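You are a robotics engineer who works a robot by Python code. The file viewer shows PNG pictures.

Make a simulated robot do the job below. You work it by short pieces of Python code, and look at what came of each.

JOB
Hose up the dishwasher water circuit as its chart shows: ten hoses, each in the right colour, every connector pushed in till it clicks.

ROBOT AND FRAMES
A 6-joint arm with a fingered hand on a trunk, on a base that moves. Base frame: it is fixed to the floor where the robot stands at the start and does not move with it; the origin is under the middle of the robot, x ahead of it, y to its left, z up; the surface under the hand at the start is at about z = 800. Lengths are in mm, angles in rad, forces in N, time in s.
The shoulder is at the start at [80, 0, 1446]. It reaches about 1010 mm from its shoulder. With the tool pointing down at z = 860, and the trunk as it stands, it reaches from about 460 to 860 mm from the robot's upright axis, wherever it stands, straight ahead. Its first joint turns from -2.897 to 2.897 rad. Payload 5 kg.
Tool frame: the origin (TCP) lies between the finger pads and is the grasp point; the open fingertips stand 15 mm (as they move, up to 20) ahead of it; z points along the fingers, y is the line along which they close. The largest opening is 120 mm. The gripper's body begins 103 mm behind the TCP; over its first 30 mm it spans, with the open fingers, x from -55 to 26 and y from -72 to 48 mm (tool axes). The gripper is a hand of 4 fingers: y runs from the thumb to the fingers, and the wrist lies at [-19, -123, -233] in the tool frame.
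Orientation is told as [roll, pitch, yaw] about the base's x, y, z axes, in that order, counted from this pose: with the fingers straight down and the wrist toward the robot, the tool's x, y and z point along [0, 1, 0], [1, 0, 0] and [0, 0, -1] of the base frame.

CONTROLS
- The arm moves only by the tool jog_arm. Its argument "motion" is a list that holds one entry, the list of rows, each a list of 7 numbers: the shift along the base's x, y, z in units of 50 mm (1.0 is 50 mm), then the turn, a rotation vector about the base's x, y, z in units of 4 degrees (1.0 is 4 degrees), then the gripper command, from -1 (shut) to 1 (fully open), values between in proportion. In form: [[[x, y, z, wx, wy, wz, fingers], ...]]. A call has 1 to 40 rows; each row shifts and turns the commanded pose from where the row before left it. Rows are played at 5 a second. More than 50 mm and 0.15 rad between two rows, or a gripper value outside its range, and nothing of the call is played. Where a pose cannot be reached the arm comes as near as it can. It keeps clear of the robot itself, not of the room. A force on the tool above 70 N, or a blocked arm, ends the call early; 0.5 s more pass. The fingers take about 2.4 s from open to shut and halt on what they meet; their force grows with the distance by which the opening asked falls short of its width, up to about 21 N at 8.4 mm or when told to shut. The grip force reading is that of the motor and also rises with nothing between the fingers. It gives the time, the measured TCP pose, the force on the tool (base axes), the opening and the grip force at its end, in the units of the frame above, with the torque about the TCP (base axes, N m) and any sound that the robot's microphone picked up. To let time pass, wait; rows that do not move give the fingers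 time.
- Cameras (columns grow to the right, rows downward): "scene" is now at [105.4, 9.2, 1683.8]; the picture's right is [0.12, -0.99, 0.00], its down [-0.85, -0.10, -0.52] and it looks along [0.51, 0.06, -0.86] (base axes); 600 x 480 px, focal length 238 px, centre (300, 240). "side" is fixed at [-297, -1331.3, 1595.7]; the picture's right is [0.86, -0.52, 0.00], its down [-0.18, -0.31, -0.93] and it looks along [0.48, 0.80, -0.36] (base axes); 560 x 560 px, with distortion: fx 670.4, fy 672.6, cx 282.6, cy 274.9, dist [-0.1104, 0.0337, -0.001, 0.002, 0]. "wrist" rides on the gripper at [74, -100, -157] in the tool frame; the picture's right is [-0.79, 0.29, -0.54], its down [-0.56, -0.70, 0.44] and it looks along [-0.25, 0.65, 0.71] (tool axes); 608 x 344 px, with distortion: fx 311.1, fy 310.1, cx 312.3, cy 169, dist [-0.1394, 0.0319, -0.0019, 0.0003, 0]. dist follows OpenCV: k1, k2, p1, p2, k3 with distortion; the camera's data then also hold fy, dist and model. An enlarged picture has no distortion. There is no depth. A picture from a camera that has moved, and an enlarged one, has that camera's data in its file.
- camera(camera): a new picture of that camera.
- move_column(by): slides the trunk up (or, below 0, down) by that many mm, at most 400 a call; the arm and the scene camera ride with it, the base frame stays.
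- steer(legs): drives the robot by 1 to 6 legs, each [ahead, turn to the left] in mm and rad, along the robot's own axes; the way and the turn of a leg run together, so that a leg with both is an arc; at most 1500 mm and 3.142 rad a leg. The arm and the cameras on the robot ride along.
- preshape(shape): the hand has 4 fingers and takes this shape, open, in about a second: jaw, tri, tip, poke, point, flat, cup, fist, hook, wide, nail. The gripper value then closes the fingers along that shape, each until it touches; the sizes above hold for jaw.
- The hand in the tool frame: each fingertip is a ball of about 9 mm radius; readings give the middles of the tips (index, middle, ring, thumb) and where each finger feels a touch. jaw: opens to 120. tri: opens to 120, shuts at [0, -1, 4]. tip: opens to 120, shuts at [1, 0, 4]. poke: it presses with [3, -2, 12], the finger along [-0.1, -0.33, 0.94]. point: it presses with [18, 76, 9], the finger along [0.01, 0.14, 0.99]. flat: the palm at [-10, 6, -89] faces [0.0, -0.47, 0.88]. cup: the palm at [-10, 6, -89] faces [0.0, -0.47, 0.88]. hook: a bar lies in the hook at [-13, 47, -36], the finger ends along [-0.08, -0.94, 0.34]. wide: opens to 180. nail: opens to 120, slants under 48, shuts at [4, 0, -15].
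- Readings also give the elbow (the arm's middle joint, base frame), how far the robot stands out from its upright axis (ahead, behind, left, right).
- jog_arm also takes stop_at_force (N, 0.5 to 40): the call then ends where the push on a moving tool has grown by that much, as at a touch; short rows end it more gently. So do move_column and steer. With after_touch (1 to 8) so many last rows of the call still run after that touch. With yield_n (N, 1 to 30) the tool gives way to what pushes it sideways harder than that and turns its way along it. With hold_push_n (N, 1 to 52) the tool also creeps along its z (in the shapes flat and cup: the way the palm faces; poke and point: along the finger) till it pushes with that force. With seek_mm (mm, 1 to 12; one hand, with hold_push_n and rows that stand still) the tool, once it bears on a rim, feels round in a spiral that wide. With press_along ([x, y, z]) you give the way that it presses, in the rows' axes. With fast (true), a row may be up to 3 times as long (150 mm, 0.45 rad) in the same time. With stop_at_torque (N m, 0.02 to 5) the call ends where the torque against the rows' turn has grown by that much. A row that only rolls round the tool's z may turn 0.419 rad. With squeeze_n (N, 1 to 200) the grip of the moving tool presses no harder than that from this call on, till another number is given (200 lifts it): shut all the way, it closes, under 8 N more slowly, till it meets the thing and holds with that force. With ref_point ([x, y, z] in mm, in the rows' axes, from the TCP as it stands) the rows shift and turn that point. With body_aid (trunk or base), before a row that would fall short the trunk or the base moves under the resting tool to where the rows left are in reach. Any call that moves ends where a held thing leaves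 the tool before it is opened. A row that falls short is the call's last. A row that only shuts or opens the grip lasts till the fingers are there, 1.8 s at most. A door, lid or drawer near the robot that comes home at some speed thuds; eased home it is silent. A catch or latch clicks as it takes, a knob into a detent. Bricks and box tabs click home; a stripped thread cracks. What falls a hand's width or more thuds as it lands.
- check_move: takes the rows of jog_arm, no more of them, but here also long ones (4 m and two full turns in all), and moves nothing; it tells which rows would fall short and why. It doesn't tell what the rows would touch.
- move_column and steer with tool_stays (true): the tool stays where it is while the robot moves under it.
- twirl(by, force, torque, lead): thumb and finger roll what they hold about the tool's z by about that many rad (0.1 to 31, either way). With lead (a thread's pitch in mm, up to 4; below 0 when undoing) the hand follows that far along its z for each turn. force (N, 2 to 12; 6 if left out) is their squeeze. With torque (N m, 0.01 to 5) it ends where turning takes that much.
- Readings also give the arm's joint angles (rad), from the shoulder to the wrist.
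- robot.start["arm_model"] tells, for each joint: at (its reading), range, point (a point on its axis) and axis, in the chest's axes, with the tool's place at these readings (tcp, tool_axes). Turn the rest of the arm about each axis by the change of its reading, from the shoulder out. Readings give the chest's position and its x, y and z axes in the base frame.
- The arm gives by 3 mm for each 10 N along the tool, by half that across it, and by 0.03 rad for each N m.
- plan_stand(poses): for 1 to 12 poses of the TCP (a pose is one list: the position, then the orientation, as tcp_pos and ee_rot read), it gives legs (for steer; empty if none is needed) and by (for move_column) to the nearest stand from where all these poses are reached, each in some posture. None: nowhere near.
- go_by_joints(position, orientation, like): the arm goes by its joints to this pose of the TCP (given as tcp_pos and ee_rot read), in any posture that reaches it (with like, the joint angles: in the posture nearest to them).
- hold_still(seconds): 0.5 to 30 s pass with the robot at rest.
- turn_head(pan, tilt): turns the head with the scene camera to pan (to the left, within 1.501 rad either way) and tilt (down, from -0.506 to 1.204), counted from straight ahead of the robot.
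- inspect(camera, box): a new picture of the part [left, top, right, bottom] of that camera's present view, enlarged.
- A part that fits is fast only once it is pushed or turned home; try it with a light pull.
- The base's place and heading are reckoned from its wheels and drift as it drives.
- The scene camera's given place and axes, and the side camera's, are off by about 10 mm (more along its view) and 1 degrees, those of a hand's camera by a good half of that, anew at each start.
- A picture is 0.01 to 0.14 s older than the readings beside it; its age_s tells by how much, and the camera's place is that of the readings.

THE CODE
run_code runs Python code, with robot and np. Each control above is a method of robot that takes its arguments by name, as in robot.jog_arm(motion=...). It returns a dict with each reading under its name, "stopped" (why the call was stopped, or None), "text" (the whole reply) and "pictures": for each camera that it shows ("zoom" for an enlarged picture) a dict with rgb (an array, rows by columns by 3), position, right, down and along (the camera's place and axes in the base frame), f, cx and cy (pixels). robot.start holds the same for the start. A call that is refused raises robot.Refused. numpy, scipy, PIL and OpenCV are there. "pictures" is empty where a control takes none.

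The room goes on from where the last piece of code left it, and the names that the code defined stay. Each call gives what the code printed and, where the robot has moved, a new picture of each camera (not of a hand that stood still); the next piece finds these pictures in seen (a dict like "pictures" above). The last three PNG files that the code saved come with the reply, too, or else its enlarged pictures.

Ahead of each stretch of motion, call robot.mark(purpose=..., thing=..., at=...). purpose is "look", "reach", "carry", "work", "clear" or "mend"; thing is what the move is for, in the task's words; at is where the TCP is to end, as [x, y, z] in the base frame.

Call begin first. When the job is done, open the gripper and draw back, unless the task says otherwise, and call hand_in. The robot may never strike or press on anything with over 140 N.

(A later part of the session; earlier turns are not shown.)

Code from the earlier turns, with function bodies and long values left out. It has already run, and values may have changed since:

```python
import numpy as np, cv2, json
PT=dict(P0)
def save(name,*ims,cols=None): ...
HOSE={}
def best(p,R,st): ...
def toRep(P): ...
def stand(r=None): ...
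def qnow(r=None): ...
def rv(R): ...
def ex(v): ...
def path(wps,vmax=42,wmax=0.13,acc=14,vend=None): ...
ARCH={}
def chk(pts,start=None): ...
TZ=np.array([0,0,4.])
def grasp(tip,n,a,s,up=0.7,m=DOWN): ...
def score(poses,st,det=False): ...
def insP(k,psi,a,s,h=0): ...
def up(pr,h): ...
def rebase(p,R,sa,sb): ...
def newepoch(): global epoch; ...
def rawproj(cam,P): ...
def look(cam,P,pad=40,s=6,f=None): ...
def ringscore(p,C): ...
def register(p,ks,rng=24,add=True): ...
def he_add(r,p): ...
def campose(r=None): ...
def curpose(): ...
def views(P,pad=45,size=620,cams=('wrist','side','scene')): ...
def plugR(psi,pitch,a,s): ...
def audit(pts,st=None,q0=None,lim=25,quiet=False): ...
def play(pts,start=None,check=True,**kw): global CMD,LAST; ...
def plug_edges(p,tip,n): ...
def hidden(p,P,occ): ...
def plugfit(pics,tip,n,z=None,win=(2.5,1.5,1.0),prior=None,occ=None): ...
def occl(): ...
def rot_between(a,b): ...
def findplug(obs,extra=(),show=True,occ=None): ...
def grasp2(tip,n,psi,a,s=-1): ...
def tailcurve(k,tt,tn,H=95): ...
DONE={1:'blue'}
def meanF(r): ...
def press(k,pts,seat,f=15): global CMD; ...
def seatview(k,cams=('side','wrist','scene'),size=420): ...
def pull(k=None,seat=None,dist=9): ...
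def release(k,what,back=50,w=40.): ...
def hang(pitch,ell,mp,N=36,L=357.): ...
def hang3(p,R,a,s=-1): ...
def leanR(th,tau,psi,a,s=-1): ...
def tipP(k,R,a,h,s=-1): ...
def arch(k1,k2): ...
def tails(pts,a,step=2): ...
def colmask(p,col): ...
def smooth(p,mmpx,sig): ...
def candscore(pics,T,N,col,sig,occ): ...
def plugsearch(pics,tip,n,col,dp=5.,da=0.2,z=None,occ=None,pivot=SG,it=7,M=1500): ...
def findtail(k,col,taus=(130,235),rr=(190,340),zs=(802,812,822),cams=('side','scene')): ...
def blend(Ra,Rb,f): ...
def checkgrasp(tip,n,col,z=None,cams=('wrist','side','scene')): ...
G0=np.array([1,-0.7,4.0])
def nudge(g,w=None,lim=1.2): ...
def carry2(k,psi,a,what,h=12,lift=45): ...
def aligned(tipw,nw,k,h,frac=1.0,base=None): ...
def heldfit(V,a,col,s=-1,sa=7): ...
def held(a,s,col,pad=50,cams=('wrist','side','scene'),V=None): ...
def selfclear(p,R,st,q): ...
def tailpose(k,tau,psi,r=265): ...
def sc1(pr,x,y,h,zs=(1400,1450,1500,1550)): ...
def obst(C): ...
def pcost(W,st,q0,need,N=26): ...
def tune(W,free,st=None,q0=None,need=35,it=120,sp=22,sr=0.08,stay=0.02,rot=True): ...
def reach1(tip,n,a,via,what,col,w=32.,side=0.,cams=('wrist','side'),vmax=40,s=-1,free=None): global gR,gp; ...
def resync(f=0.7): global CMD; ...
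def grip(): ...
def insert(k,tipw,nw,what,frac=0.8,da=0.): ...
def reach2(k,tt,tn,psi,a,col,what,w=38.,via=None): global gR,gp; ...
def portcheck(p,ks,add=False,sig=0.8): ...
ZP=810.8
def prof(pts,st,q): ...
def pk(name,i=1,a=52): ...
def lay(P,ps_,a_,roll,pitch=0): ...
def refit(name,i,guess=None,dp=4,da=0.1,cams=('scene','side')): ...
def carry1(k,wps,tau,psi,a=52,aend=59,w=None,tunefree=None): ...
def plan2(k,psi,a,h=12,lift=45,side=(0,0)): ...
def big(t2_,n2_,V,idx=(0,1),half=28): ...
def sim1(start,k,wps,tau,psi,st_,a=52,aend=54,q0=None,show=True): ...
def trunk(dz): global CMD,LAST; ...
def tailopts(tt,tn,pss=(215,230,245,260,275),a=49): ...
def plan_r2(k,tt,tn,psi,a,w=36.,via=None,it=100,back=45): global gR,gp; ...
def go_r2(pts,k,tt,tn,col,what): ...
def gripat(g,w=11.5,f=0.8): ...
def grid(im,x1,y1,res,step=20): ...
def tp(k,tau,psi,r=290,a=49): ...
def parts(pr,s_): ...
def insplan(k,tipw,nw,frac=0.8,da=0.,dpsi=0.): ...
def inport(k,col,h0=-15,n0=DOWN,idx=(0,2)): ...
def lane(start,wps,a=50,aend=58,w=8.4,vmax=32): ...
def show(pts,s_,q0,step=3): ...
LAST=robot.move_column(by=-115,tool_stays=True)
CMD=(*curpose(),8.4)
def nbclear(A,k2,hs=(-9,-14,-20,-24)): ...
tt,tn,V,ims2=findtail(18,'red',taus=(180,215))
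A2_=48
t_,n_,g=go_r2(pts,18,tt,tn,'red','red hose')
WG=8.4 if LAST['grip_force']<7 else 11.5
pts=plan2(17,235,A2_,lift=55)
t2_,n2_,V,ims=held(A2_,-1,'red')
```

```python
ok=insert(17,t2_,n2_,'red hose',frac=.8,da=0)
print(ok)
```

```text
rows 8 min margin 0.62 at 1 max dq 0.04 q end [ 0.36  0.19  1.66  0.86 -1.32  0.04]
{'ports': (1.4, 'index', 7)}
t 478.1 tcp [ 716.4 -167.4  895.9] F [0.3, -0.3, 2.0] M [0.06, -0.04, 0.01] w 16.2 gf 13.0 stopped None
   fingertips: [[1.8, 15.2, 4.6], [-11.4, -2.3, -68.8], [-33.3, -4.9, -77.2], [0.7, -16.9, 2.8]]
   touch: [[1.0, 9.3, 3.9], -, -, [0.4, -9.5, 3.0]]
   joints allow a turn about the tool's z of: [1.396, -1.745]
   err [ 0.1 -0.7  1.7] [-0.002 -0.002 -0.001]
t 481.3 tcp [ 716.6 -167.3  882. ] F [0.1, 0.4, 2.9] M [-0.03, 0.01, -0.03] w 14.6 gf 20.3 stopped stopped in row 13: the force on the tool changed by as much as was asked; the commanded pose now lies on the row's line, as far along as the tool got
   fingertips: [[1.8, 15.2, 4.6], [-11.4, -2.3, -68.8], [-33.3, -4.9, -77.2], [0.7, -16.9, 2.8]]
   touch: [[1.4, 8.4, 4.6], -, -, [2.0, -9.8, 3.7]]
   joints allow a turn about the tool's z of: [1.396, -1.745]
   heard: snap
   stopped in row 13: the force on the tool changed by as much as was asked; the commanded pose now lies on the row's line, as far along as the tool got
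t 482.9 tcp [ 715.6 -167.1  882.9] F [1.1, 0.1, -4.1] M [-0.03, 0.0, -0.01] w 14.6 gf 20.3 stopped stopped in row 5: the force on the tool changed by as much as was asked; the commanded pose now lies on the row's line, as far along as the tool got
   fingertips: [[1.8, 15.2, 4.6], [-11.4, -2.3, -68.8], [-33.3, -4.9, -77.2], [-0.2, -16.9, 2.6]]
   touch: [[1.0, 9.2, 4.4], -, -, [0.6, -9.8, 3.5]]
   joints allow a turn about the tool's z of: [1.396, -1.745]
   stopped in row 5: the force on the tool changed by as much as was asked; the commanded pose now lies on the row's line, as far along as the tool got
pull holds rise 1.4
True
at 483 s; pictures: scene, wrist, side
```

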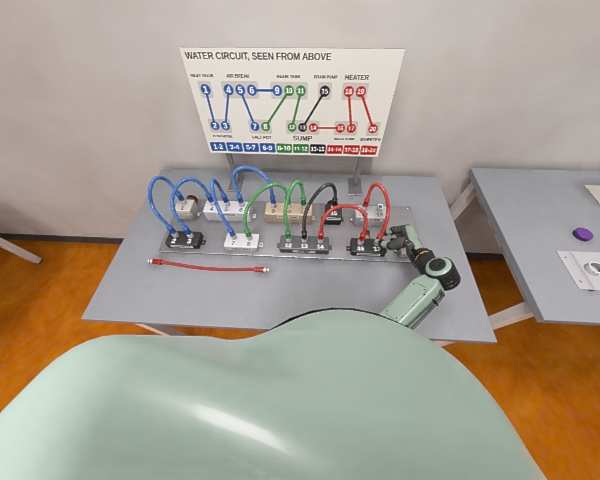

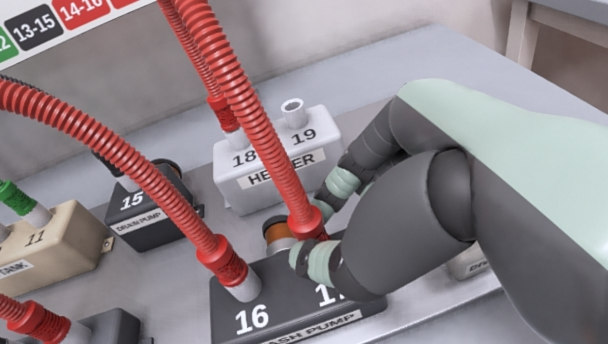

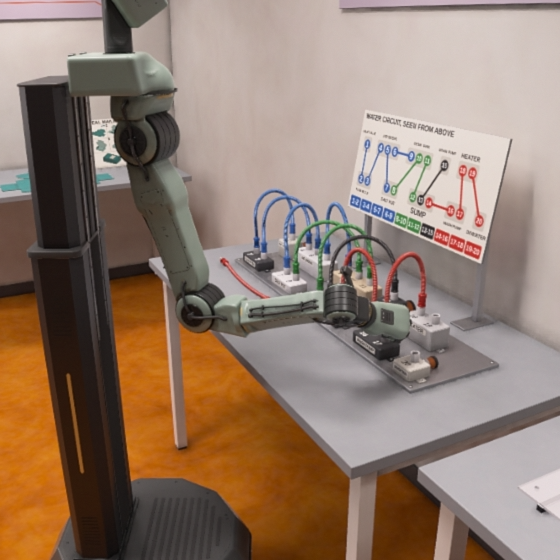

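```python
DONE[17]='red'; ARCH['17-18']=arch(17,18); ARCH.pop('cur',None)
print(ARCH.keys())
print(HOSE['R1'])
```

```text
dict_keys(['1-2', '3-4', '5-7', '6-9', '8-10', 'R1', '11-12', '13-15', '14-16', '17-18'])
[(array([663.32584044, 700.78903741, 810.19983892]), array([ 7.04918505e-02,  9.97512349e-01, -1.11757989e-04])), (array([636.19016563, 237.9239468 , 810.7924599 ]), array([-6.29321755e-02, -9.98017752e-01,  3.29217226e-04]))]
at 483 s; pictures: none, as the robot has not moved
```

```python
ims=refit('R1',1); save('a.png',*ims)
AR1=ARCH.pop('R1',None)
tip,n=HOSE['R1'][1]; SG=36; st=stand()
gp,gR=grasp(tip,n,50,-1,up=0.6); gp=gp+gR[:,1]*.7
print(gp.round(1), best(gp,gR,st), score([(gp,gR)],st))
q0=best(gp,gR,st)[1]
wps=[((600,130,866),12,90,290),((602,-100,888),20,92,280),((606,-340,910),36,94,258),((622,-560,958),60,96,234),((730,-505,990),70,120,227),((833,-350,1008),76,162,240)]
for psi_ in (240,250):
    hR=leanR(84,194,psi_,59); hp=tipP(19,hR,59,14)
    W=lane((gp,gR,8.4),wps,50,59)+[(hp,hR,8.4)]
    pts=path(W,vmax=30,wmax=.09,vend=4)
    show(pts,st,q0,4)
```

```text
R1 1 [636.  237.8 810.8] az 266.1 moved [-0.2 -0.1  0. ]
[639.3 276.2 814.5] (np.float64(0.2727032834166583), array([-1.34074301,  0.14600983,  1.67097552, -0.93010333, -1.73442672,
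        0.43642616])) 0.2727032834166583
rows 51 min margin -9.00 at 30 max dq 0.38 q end [ 0.28  0.54  1.12  1.18 -1.19 -0.11]
{'table': (4.5, 'index', 0), 'board': (27.3, 'index', 0), 'blk7': (20.8, 'index', 0), 'blk12': (45.3, 'curl', 3), 'ports': (39.9, 'thumb', 50), '13-15': (54.7, 'palm', 7), '14-16': (48.0, 'palm', 9), '17-18': (39.8, 'thumb', 50)}
[([637.0, 270.0], (0.27, 80, -1.74)), ([607.0, 183.0], (0.15, 80, -1.86)), ([600.0, 67.0], (0.18, 80, -1.83)), ([601.0, -52.0], (0.28, 80, -1.69)), ([603.0, -171.0], (0.37, 80, -1.64)), ([605.0, -290.0], (0.43, 80, -1.58)), ([608.0, -408.0], (0.53, 80, -1.48)), ([614.0, -525.0], (0.38, 80, -1.32)), ([660.0, -545.0], None), ([756.0, -480.0], None), ([823.0, -382.0], (0.0, 80, -1.23)), ([847.0, -271.0], (0.56, 80, -1.25)), ([851.0, -210.0], (0.74, 80, -1.2))]
rows 51 min margin -9.00 at 30 max dq 0.34 q end [ 0.29  0.69  0.87  1.24 -1.32 -0.3 ]
{'table': (4.5, 'index', 0), 'board': (27.3, 'index', 0), 'blk7': (20.8, 'index', 0), 'blk12': (45.3, 'curl', 3), 'ports': (39.8, 'thumb', 50), '13-15': (54.7, 'palm', 7), '14-16': (48.0, 'palm', 9), '17-18': (43.0, 'thumb', 50)}
[([637.0, 270.0], (0.27, 80, -1.74)), ([607.0, 183.0], (0.15, 80, -1.86)), ([600.0, 67.0], (0.18, 80, -1.83)), ([601.0, -52.0], (0.28, 80, -1.69)), ([603.0, -171.0], (0.37, 80, -1.64)), ([605.0, -290.0], (0.43, 80, -1.58)), ([608.0, -408.0], (0.53, 80, -1.48)), ([614.0, -525.0], (0.38, 80, -1.32)), ([660.0, -545.0], None), ([756.0, -480.0], (-0.12, 80, -1.13)), ([822.0, -382.0], (0.1, 80, -1.22)), ([847.0, -272.0], (0.42, 80, -1.3)), ([852.0, -210.0], (0.5, 80, -1.32))]
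at 483 s; pictures: a.png
```

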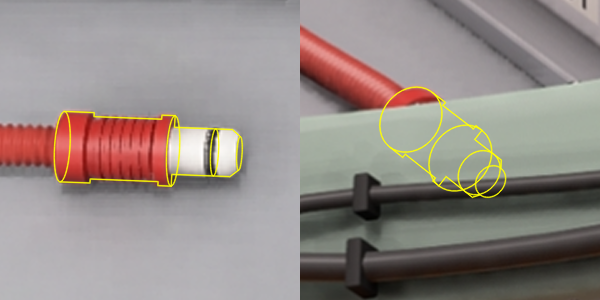

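```python
for p,pt,t in (((615,-540,960),60,96),((615,-570,960),60,96),((625,-540,990),72,100),((690,-520,1000),74,115),((760,-450,1005),76,135),((815,-350,1008),76,160)):
    out=[]
    for ps_ in (190,200,210,220,230,240,250):
        R_=leanR(pt,t,ps_,57); b=best(np.array(p,float),R_,st); out.append((ps_,None if b[1] is None else round(float(b[0]),2)))
    print(p,pt,out,'tail',hang3(np.array(p,float),leanR(pt,t,220,57),57)[-1].round())
print('previous path', hang3(np.array([626,-512,958.]),leanR(60,96,234,57),57)[-1].round())
```

```text
(615, -540, 960) 60 [(190, 0.92), (200, 0.84), (210, 0.72), (220, 0.56), (230, 0.33), (240, None), (250, None)] tail [ 591. -285.  738.]
(615, -570, 960) 60 [(190, 0.79), (200, 0.68), (210, 0.53), (220, 0.31), (230, None), (240, None), (250, None)] tail [ 591. -315.  738.]
(625, -540, 990) 72 [(190, 1.0), (200, 0.87), (210, 0.7), (220, 0.47), (230, 0.03), (240, None), (250, None)] tail [ 582. -282.  797.]
(690, -520, 1000) 74 [(190, 0.97), (200, 0.84), (210, 0.66), (220, 0.41), (230, None), (240, None), (250, None)] tail [ 582. -281.  813.]
(760, -450, 1005) 76 [(190, 1.07), (200, 0.96), (210, 0.81), (220, 0.61), (230, 0.31), (240, None), (250, None)] tail [ 578. -263.  823.]
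(815, -350, 1008) 76 [(190, 0.99), (200, 1.07), (210, 1.03), (220, 0.87), (230, 0.68), (240, 0.41), (250, None)] tail [ 572. -258.  826.]
previous path [ 601. -257.  736.]
at 483 s; pictures: none, as the robot has not moved
```

```python
wps=[((590,120,874),13,92,286),((600,-100,888),20,92,276),((606,-340,910),36,94,248),((616,-568,958),60,96,214),((725,-508,990),70,120,214),((830,-350,1008),76,162,230)]
hR=leanR(84,194,245,59); hp=tipP(19,hR,59,14)
W=lane((gp,gR,8.4),wps,50,59)+[(hp,hR,8.4)]
ptsC=path(W,vmax=30,wmax=.09,vend=4); show(ptsC,st,q0,4); tails(ptsC,57,4)
print(np.degrees(np.linalg.norm(rv(gR@leanR(0,86,266,50).T))), [ (ps_,round(np.degrees(np.linalg.norm(rv(gR@leanR(0,86,ps_,50).T))))) for ps_ in (250,266,280,290)])
# reach
ARCH['R1']=AR1[:-3] if AR1 is not None else None
print(AR1.round())
```

```text
rows 51 min margin 0.19 at 5 max dq 0.13 q end [ 0.29  0.61  1.01  1.22 -1.26 -0.2 ]
{'table': (5.6, 'index', 0), 'board': (29.1, 'index', 0), 'blk7': (22.2, 'index', 0), 'ports': (39.9, 'thumb', 50), '17-18': (41.4, 'thumb', 50)}
[([636.0, 269.0], (0.27, 80, -1.74)), ([597.0, 173.0], (0.2, 80, -1.81)), ([592.0, 56.0], (0.23, 72, -1.72)), ([598.0, -63.0], (0.25, 79, -1.6)), ([602.0, -183.0], (0.4, 80, -1.54)), ([605.0, -302.0], (0.58, 80, -1.43)), ([608.0, -420.0], (0.71, 80, -1.3)), ([611.0, -533.0], (0.66, 80, -1.11)), ([658.0, -549.0], (0.46, 80, -1.01)), ([753.0, -481.0], (0.5, 80, -1.0)), ([819.0, -382.0], (0.54, 80, -1.09)), ([846.0, -272.0], (0.64, 80, -1.2)), ([852.0, -210.0], (0.65, 80, -1.25))]
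0 [636. 269. 818.] tail [646. 445. 461.] board 54
4 [597. 173. 862.] tail [588. 368. 523.] board 98
8 [592.  56. 880.] tail [580. 257. 548.] board 98
12 [598. -63. 886.] tail [589. 144. 563.] board 81
16 [ 602. -183.  894.] tail [595.  35. 585.] board 69
20 [ 605. -302.  905.] tail [597. -72. 616.] board 59
24 [ 608. -420.  921.] tail [ 602. -180.  654.] board 47
28 [ 611. -533.  941.] tail [ 610. -283.  703.] board 33
32 [ 658. -549.  974.] tail [ 582. -303.  766.] board 56
36 [ 753. -481.  996.] tail [ 579. -288.  803.] blk20 65
40 [ 819. -382. 1007.] tail [ 575. -294.  822.] blk20 69
44 [ 846. -272.  987.] tail [ 587. -301.  811.] blk20 52
48 [ 852. -210.  952.] tail [ 610. -308.  785.] blk20 22
50 [ 852. -200.  946.] tail [ 616. -313.  780.] blk20 15
0.06624633678975823 [(250, 16), (266, 0), (280, 14), (290, 24)]
[[637. 238. 814.]
 [641. 292. 814.]
 [643. 400. 808.]
 [662. 530. 808.]
 [683. 645. 814.]
 [688. 700. 814.]]
at 483 s; pictures: none, as the robot has not moved
```

```python
ARCH.pop('R1',None)
back=release(17,'red hose'); resync()
w1=(CMD[0]-CMD[1][:,2]*45+[0,0,10],CMD[1],40.)
w2=(np.array([612,-150,935.]),blend(CMD[1],gR,.4),38.)
w3=(np.array([604,120,905.]),blend(CMD[1],gR,.9),33.)
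pre=(gp-gR[:,2]*42+[0,0,6],gR,31.)
W=tune([CMD,w1,w2,w3,pre,(gp+[0,0,1.5],gR,31.)],[2,3],need=35,it=100)
ptsR=path(W,vmax=38,vend=3.5); show(ptsR,st,qnow(),2); chk(ptsR)
```

```text
t 485.1 tcp [ 716.6 -167.   884.1] F [-0.2, 0.0, 0.9] M [0.01, 0.01, -0.01] w 39.5 gf 0.0 stopped None
   mean force: [-0.61, -0.12, -1.83]
   fingertips: [[0.9, 29.5, 5.0], [-11.0, -4.3, -56.1], [-33.0, -8.8, -65.8], [0.3, -30.2, 2.7]]
   joints allow a turn about the tool's z of: [1.396, -1.745]
   err [ 0.4 -0.1  1.2] [0.001 0.    0.001]
tune 30 -> 21 [[-9.0, -13.0, -26.0], [0.0, 0.0, 0.0]]
rows 27 min margin 0.16 at 11 max dq 0.20 q end [-1.34  0.15  1.67 -0.93 -1.74  0.43]
{'table': (3.1, 'thumb', 26), 'board': (21.0, 'index', 26), 'blk7': (16.4, 'index', 26), 'blk16': (34.8, 'index', 0), 'blk20': (38.7, 'curl', 0), 'ports': (19.6, 'thumb', 0), '8-10': (51.5, 'index', 23), '14-16': (41.4, 'thumb', 0), '17-18': (12.5, 'thumb', 0)}
[([714.0, -173.0], (0.65, 80, -1.36)), ([683.0, -195.0], (0.53, 80, -1.48)), ([632.0, -183.0], (0.41, 80, -1.6)), ([604.0, -166.0], (0.36, 80, -1.64)), ([603.0, -125.0], (0.29, 80, -1.6)), ([603.0, -55.0], (0.18, 63, -1.54)), ([603.0, 21.0], (0.16, 48, -1.55)), ([604.0, 96.0], (0.24, 68, -1.67)), ([609.0, 172.0], (0.22, 80, -1.79)), ([623.0, 236.0], (0.17, 80, -1.84)), ([636.0, 285.0], (0.17, 80, -1.84)), ([641.0, 299.0], (0.21, 80, -1.8)), ([640.0, 284.0], (0.25, 80, -1.76)), ([639.0, 276.0], (0.27, 80, -1.74))]
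every row is in reach
fingertips at the last pose, as now bent (base frame): [[663.0, 271.0, 812.0], [631.0, 304.0, 866.0], [628.0, 294.0, 888.0], [604.0, 278.0, 813.0]]
at 485 s; pictures: scene, wrist, side
```

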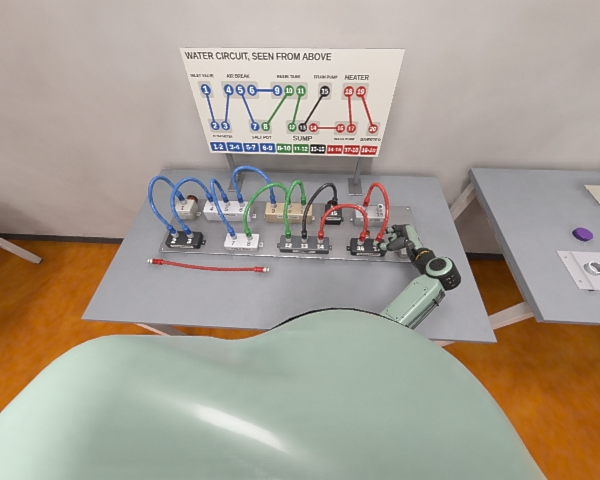

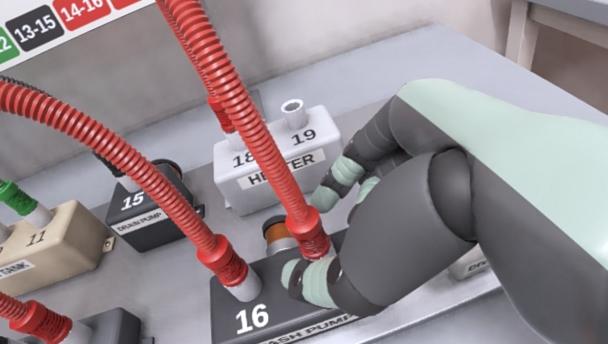

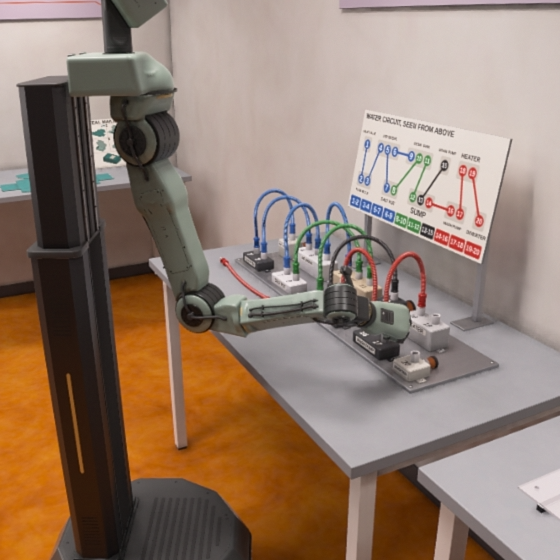

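```python
W2=list(W); W2[2]=(W[2][0]+[9,0,0],W[2][1],W[2][2]); W2[3]=(W[3][0]+[12,0,-8],W[3][1],W[3][2])
ptsR=path(W2,vmax=38,vend=3.5); show(ptsR,st,qnow(),2)
pr=prof(ptsR,st,qnow()); m_,wo_,_=audit(ptsR,quiet=True)
print(min(x[1] for x in pr), wo_['column'])
assert min(x[1] for x in pr)>=48 and all(v[0]>25 for k,v in wo_.items() if k in('8-10','11-12','13-15','5-7','6-9'))
robot.mark(purpose='reach',thing='connector of the last red hose',at=toRep(gp).round().tolist())
play(ptsR); resync()
t_,n_,g=checkgrasp(tip,n,'red',z=ZP,cams=('wrist','side'))
```

```text
rows 27 min margin 0.17 at 20 max dq 0.20 q end [-1.34  0.15  1.67 -0.93 -1.74  0.43]
{'table': (3.1, 'thumb', 26), 'board': (21.0, 'index', 26), 'blk7': (16.4, 'index', 26), 'blk16': (34.7, 'index', 0), 'blk20': (38.7, 'curl', 0), 'ports': (19.6, 'thumb', 0), '8-10': (51.6, 'index', 23), '14-16': (41.4, 'thumb', 0), '17-18': (12.5, 'thumb', 0)}
[([714.0, -173.0], (0.65, 80, -1.36)), ([684.0, -195.0], (0.53, 80, -1.48)), ([637.0, -183.0], (0.41, 80, -1.59)), ([613.0, -167.0], (0.37, 80, -1.64)), ([612.0, -126.0], (0.32, 80, -1.59)), ([613.0, -57.0], (0.21, 71, -1.53)), ([614.0, 18.0], (0.19, 55, -1.54)), ([615.0, 94.0], (0.28, 72, -1.64)), ([620.0, 169.0], (0.25, 80, -1.76)), ([629.0, 233.0], (0.19, 80, -1.82)), ([637.0, 283.0], (0.17, 80, -1.83)), ([641.0, 299.0], (0.21, 80, -1.8)), ([640.0, 284.0], (0.25, 80, -1.76)), ([639.0, 276.0], (0.27, 80, -1.74))]
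55 (82.5, 'upper', 12)
t 490.9 tcp [640.1 277.1 816.5] F [0.0, -0.1, 1.1] M [0.03, 0.0, 0.0] w 31.8 gf 0.1 stopped None
   fingertips: [[1.1, 25.3, 5.1], [-11.0, -4.3, -56.1], [-32.9, -8.0, -64.8], [0.1, -25.8, 2.9]]
   joints allow a turn about the tool's z of: [0.698, -1.571]
   err [-0.1  0.3  0.7] [-0.    -0.001 -0.005]
moved [0.1 0.4 0. ] [ 0. -0. -0.] grip point in tool [ 1.9 -0.6  6. ]
at 491 s; pictures: scene, wrist, side, t.png
```

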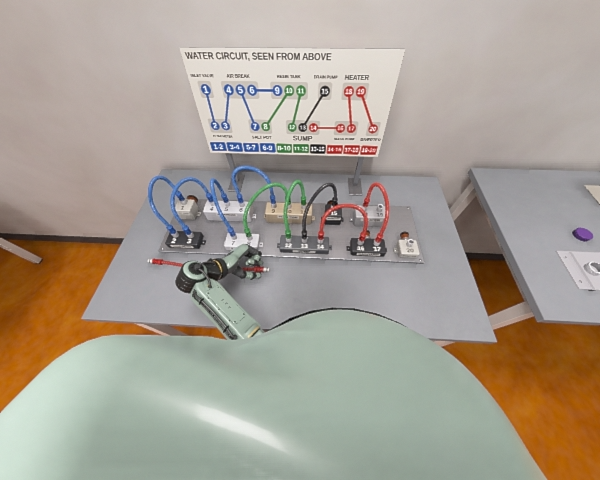

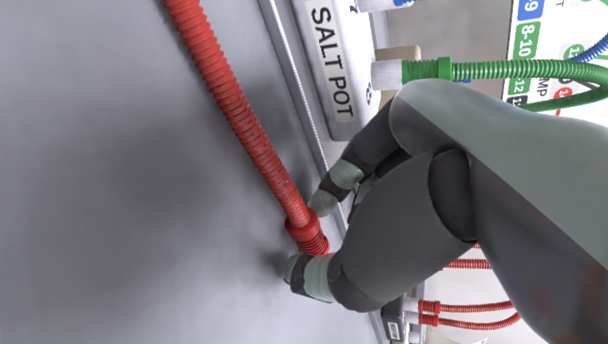

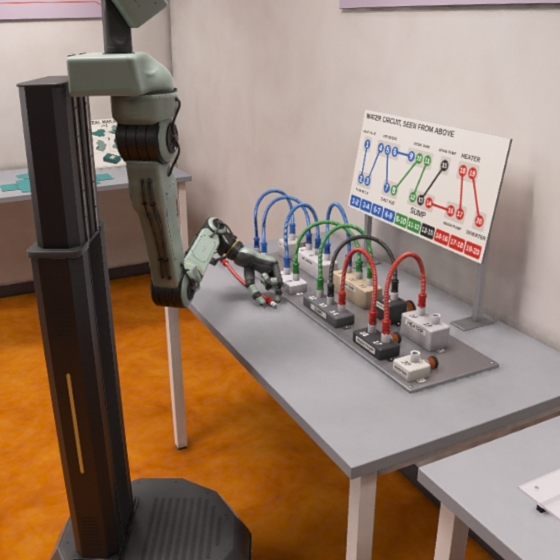

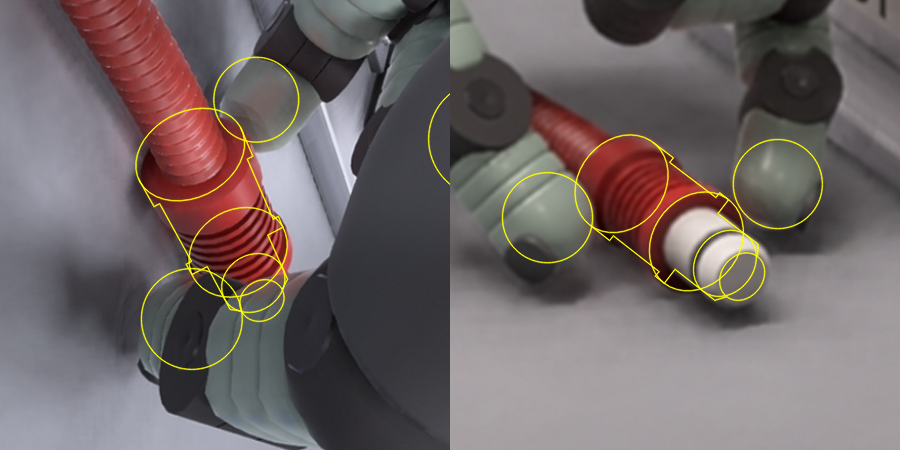

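```python
c_=(CMD[0]+[0,0,-2.6], ex(n*np.radians(1.8))@CMD[1], 11.5)
play([c_]*2,check=False); ft=np.array(LAST['fingertips']); print('shear',(ft[0]-ft[3]).round(1))
t_,n_,g=checkgrasp(t_,n_,'red',z=ZP,cams=('wrist','side'))
```

```text
t 491.7 tcp [638.8 277.3 815.2] F [0.7, 0.2, 2.9] M [-0.05, -0.07, -0.01] w 14.2 gf 10.0 stopped None
   fingertips: [[1.5, 17.2, 6.4], [-11.0, -4.3, -56.1], [-32.9, -8.0, -64.8], [-1.5, -18.5, 3.7]]
   touch: [[4.1, 17.9, 13.6], -, -, [1.4, -12.5, 6.8]]
   joints allow a turn about the tool's z of: [0.698, -1.571]
   err [-0.   1.2  1.1] [ 0.    -0.     0.003]
shear [ 3.  35.7  2.7]
moved [ 1.2  0.  -0. ] [-0.01  0.    0.  ] grip point in tool [0.1 1.  5.5]
at 492 s; pictures: scene, wrist, side, t.png
```

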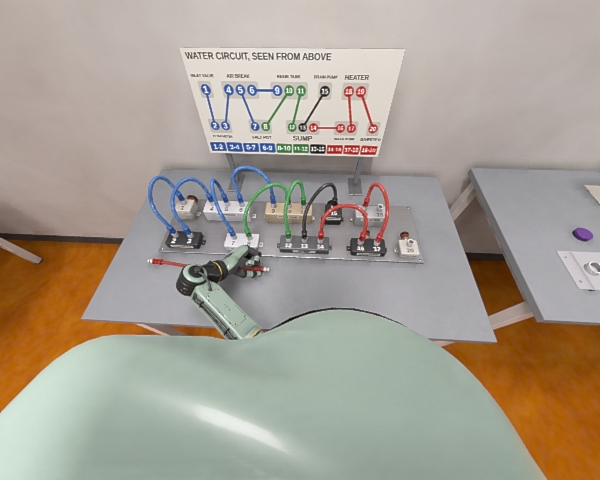

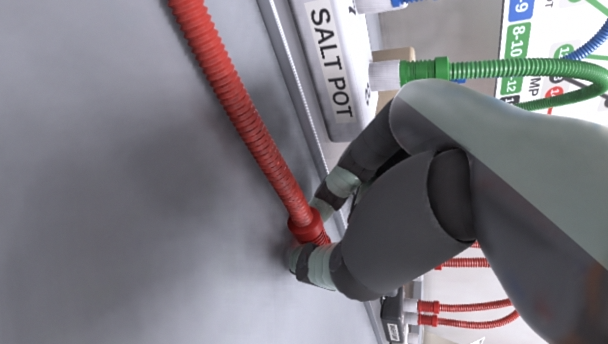

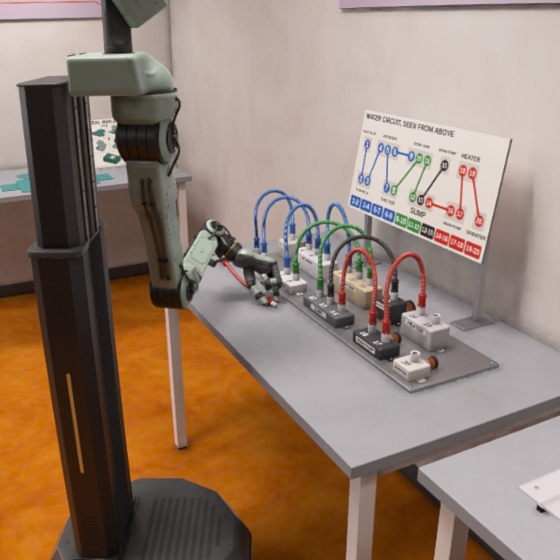

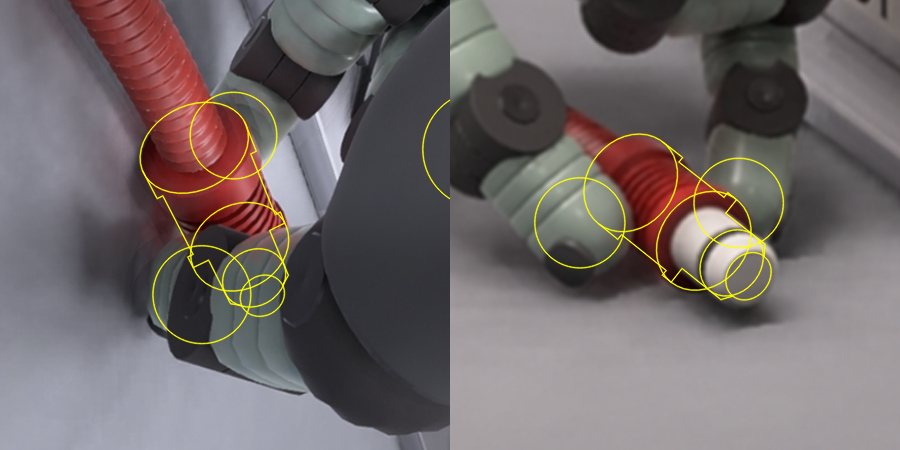

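```python
wps=[((604,120,872),13,92,284),((606,-100,888),20,92,276),((608,-340,910),36,94,248),((616,-568,958),60,96,214),((725,-508,990),70,120,214),((830,-350,1008),76,162,230)]
WG=8.4
hR=leanR(84,194,245,59); hp=tipP(19,hR,59,14)
W=lane(CMD,wps,50,59)+[(hp,hR,8.4)]
W=[W[0],(CMD[0]+[-1,-8,14],blend(CMD[1],W[1][1],.1),8.4)]+W[1:]
ptsC=path(W,vmax=30,wmax=.09,vend=4,acc=8); show(ptsC,st,qnow(),4); chk(ptsC)
print([np.round(p[0]).tolist() for p in ptsC[:8]], min(x[1] for x in prof(ptsC,st,qnow())))
robot.mark(purpose='carry',thing='red hose connector to port 19',at=toRep(hp).round().tolist())
play(ptsC[:6],check=False)
t2_,n2_,V,ims=held(50,-1,'red',cams=('wrist','side')); save('a.png',*ims)
```

```text
rows 52 min margin 0.24 at 5 max dq 0.12 q end [ 0.29  0.61  1.01  1.22 -1.26 -0.2 ]
{'table': (6.0, 'thumb', 0), 'board': (28.4, 'index', 0), 'blk7': (20.7, 'index', 0), 'blk12': (51.7, 'index', 4), 'ports': (39.9, 'thumb', 51), '14-16': (53.5, 'palm', 13), '17-18': (41.4, 'thumb', 51)}
[([639.0, 274.0], (0.28, 80, -1.73)), ([617.0, 195.0], (0.24, 80, -1.76)), ([604.0, 79.0], (0.27, 79, -1.71)), ([605.0, -40.0], (0.25, 78, -1.6)), ([606.0, -159.0], (0.37, 80, -1.56)), ([607.0, -277.0], (0.55, 80, -1.45)), ([609.0, -395.0], (0.68, 80, -1.33)), ([611.0, -511.0], (0.76, 80, -1.15)), ([635.0, -560.0], (0.45, 80, -1.03)), ([734.0, -500.0], (0.48, 80, -0.99)), ([806.0, -407.0], (0.53, 80, -1.06)), ([842.0, -296.0], (0.63, 80, -1.18)), ([851.0, -220.0], (0.65, 80, -1.24))]
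every row is in reach
fingertips at the last pose, as now bent (base frame): [[794.0, -444.0, 1005.0], [730.0, -462.0, 1017.0], [717.0, -475.0, 1002.0], [769.0, -419.0, 994.0]]
[[639.0, 274.0, 819.0], [638.0, 266.0, 830.0], [634.0, 248.0, 841.0], [626.0, 222.0, 851.0], [617.0, 195.0, 859.0], [610.0, 167.0, 865.0], [605.0, 138.0, 870.0], [604.0, 108.0, 873.0]] 73
t 493.4 tcp [608.6 167.1 862.7] F [-0.7, 0.4, -0.5] M [-0.03, 0.02, -0.05] w 15.4 gf 9.7 stopped None
   fingertips: [[2.4, 14.9, 4.5], [-11.1, -3.4, -69.2], [-32.6, -5.5, -77.4], [0.0, -17.1, 2.5]]
   touch: [[1.4, 9.7, 3.2], -, -, [1.0, -8.9, 3.5]]
   joints allow a turn about the tool's z of: [0.873, -0.873]
   err [-1.2 -0.2 -1.9] [ 0.005 -0.001  0.003]
cands [(np.float64(48.3), [0.0, 0.0, 0.0]), (np.float64(48.2), [0.0, 0.1, -0.0]), (np.float64(48.2), [-0.1, -0.1, 0.1]), (np.float64(29.6), [-3.2, 3.0, -3.9])]
plug in tool [-28.4   0.1  25.6] [-0.807  0.015  0.59 ] a=53.8 grip pt [ 0.6 -0.4  4.4] world [609.6 129.4 853.5] [ 0.048 -0.987 -0.155]
at 494 s; pictures: scene, wrist, side, a.png
```

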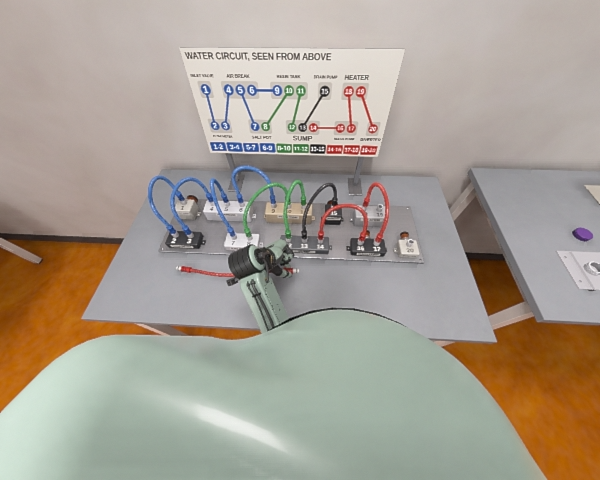

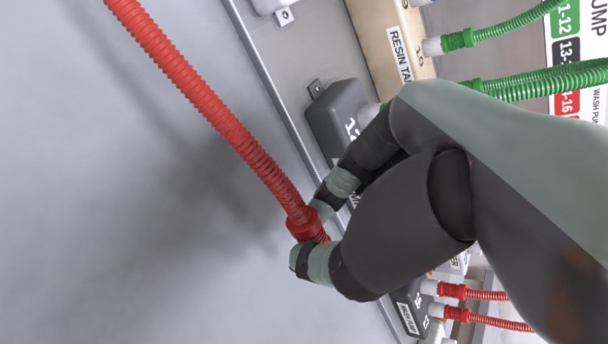

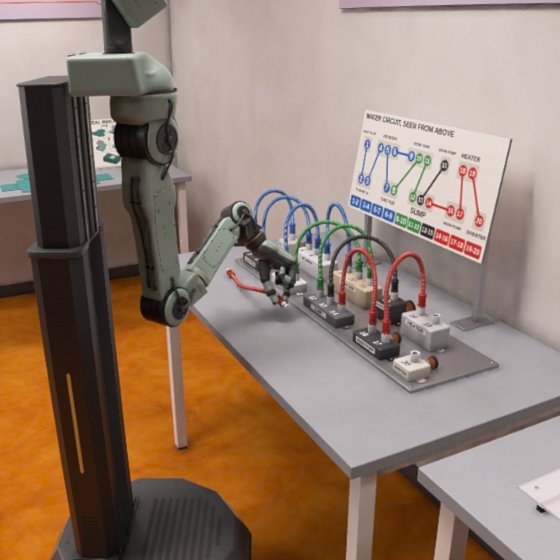

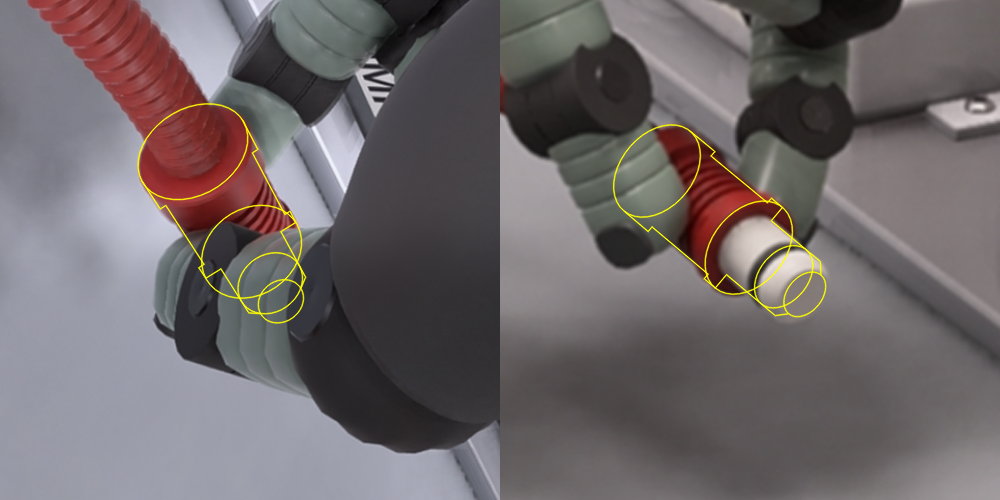

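```python
play(ptsC[6:41],check=False)
t2_,n2_,V,ims=held(56,-1,'red',cams=('wrist','side','scene')); save('a.png',*ims)
```

```text
t 501.3 tcp [ 806.9 -408.1 1004.8] F [-0.5, -0.3, -0.1] M [0.0, -0.05, -0.02] w 14.9 gf 7.7 stopped None
   fingertips: [[2.3, 16.5, 4.8], [-11.1, -3.4, -69.2], [-34.0, -4.7, -78.0], [-0.1, -18.0, 2.9]]
   touch: [[1.1, 10.5, 5.4], -, -, [0.9, -10.2, 4.0]]
   joints allow a turn about the tool's z of: [1.745, -0.349]
   err [ 0.7 -1.5 -0.3] [-0.003 -0.002 -0.003]
cands [(np.float64(36.5), [0.0, 0.0, 0.0]), (np.float64(35.4), [4.1, -4.8, 1.6]), (np.float64(33.8), [2.0, -4.3, -0.8]), (np.float64(24.2), [-3.7, -5.1, -0.2])]
plug in tool [-28.7  -1.7  24. ] [-0.817 -0.024  0.576] a=54.8 grip pt [ 0.7 -0.8  3.2] world [ 818.3 -409.3  969.4] [ 0.261 -0.08  -0.962]
at 502 s; pictures: scene, wrist, side, a.png
```

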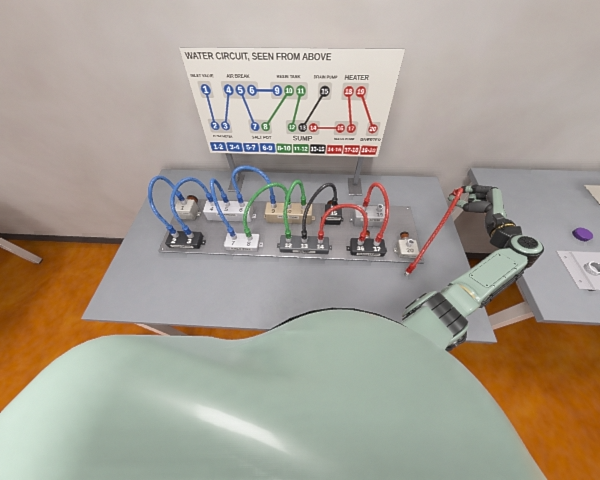

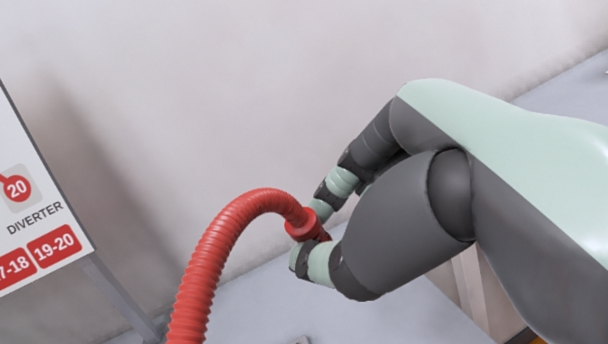

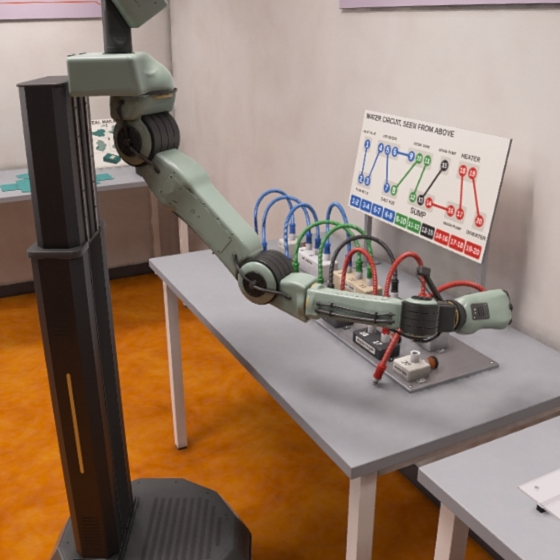

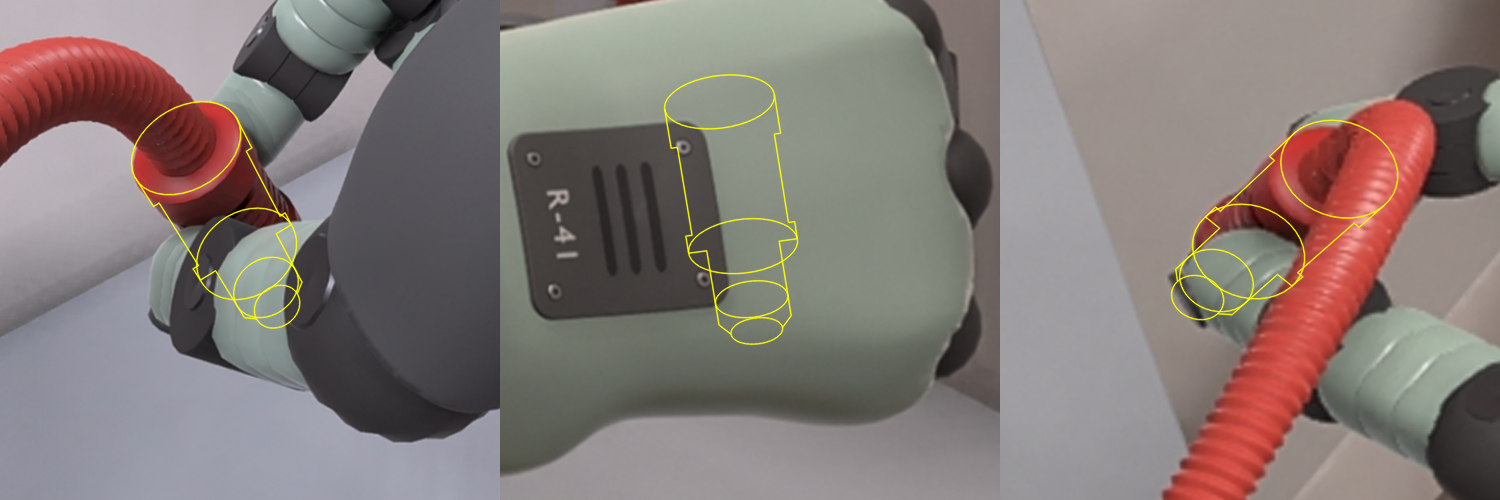

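```python
hR=leanR(85,194,245,57); hp=tipP(19,hR,57,14)
W=[CMD,(np.array([838,-322,1004.]),leanR(77,168,234,57),8.4),(hp+[-3,-12,12],leanR(83,191,243,57),8.4),(hp,hR,8.4)]
pts=path(W,vmax=28,wmax=.09,vend=4); show(pts,st,qnow(),3)
play(pts+[pts[-1]]); resync()
t2_,n2_,V,ims=held(57,-1,'red'); print('to port',(t2_-PT[19]).round(1)); save('a.png',*ims)
```

```text
rows 13 min margin 0.53 at 0 max dq 0.05 q end [ 0.28  0.61  1.05  1.16 -1.26 -0.17]
{'ports': (40.1, 'thumb', 12), '17-18': (41.0, 'thumb', 12)}
[([810.0, -400.0], (0.53, 80, -1.07)), ([836.0, -333.0], (0.59, 80, -1.15)), ([844.0, -260.0], (0.71, 80, -1.21)), ([849.0, -215.0], (0.73, 80, -1.24)), ([852.0, -199.0], (0.69, 80, -1.26))]
t 505.8 tcp [ 853.2 -199.3  945.1] F [0.0, 0.0, -0.5] M [0.02, -0.05, -0.02] w 16.7 gf 9.6 stopped None
   fingertips: [[2.3, 16.5, 4.8], [-11.1, -3.4, -69.2], [-34.0, -4.7, -78.0], [-1.3, -16.2, 2.8]]
   touch: [[0.6, 9.9, 4.4], -, -, [1.4, -10.3, 2.8]]
   joints allow a turn about the tool's z of: [1.92, -0.524]
   err [0.6 0.2 0.3] [-0.001 -0.004 -0.001]
cands [(np.float64(36.4), [0.0, 0.0, 0.0]), (np.float64(36.1), [-2.4, -1.1, -0.9]), (np.float64(35.3), [-2.5, -1.2, -0.9]), (np.float64(28.6), [-5.1, -7.0, -1.0])]
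plug in tool [-27.    3.4  25.2] [-0.78   0.1    0.618] a=51.6 grip pt [ 1.1 -0.2  3. ] world [ 862.  -194.1  910.5] [ 0.217  0.062 -0.974]
to port [ 4.9  1.5 16.6]
at 506 s; pictures: scene, wrist, side, a.png
```

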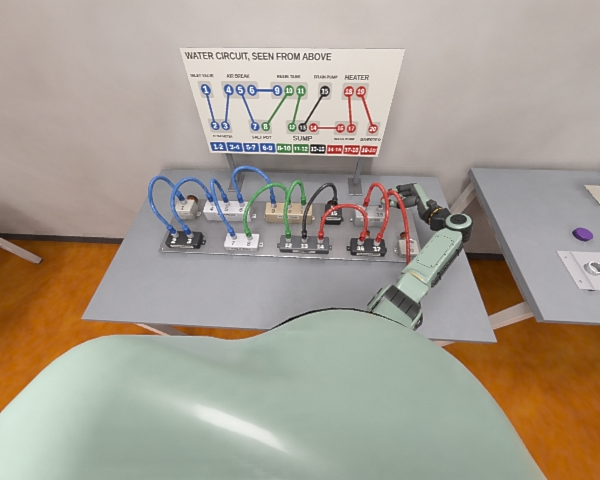

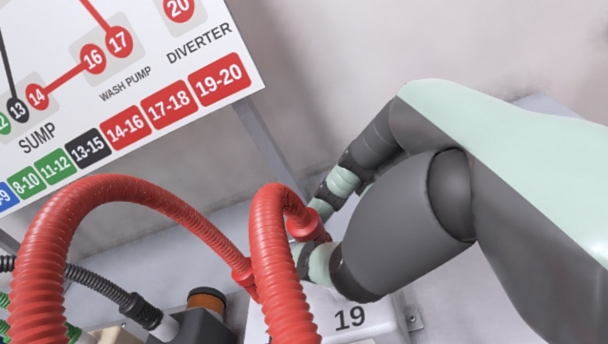

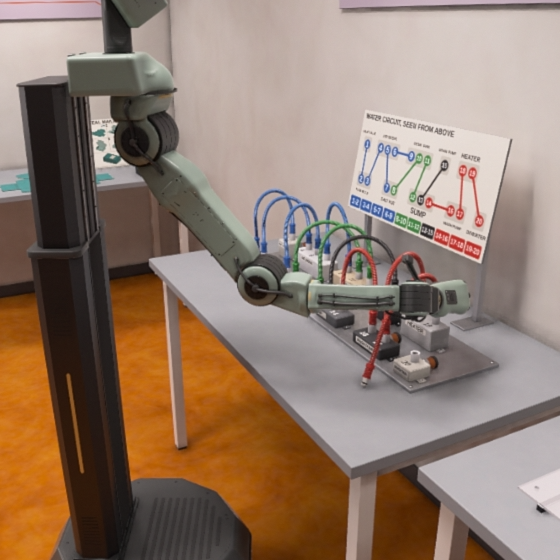

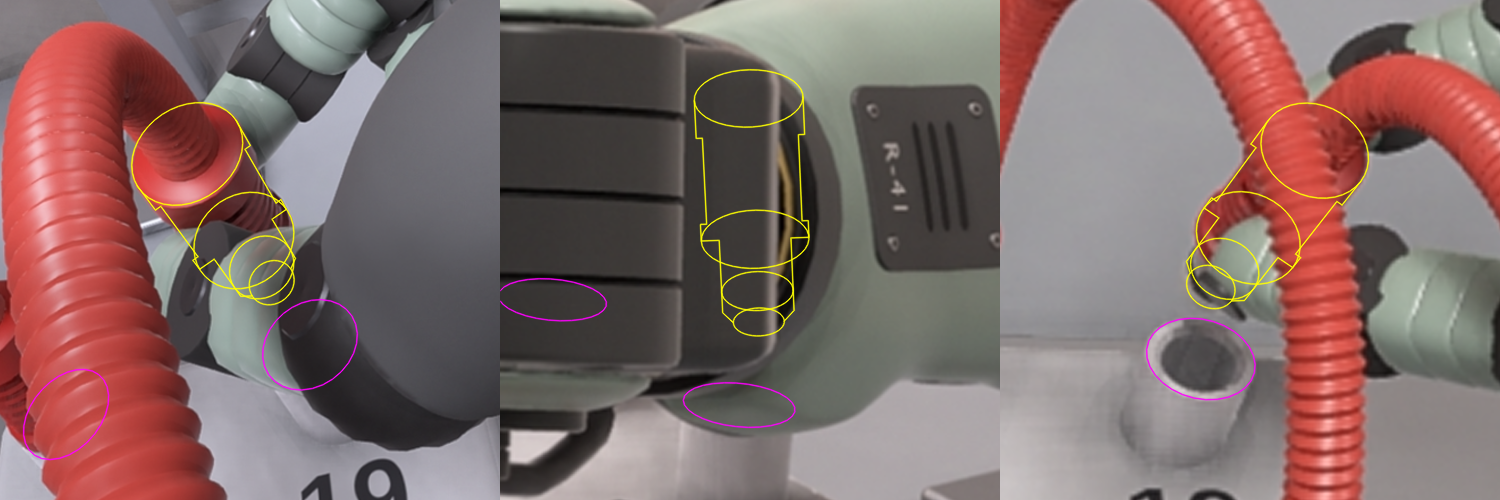

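```python
big(t2_,n2_,V,idx=(0,2),half=30)
```

```text
at 506 s; pictures: t.png
```

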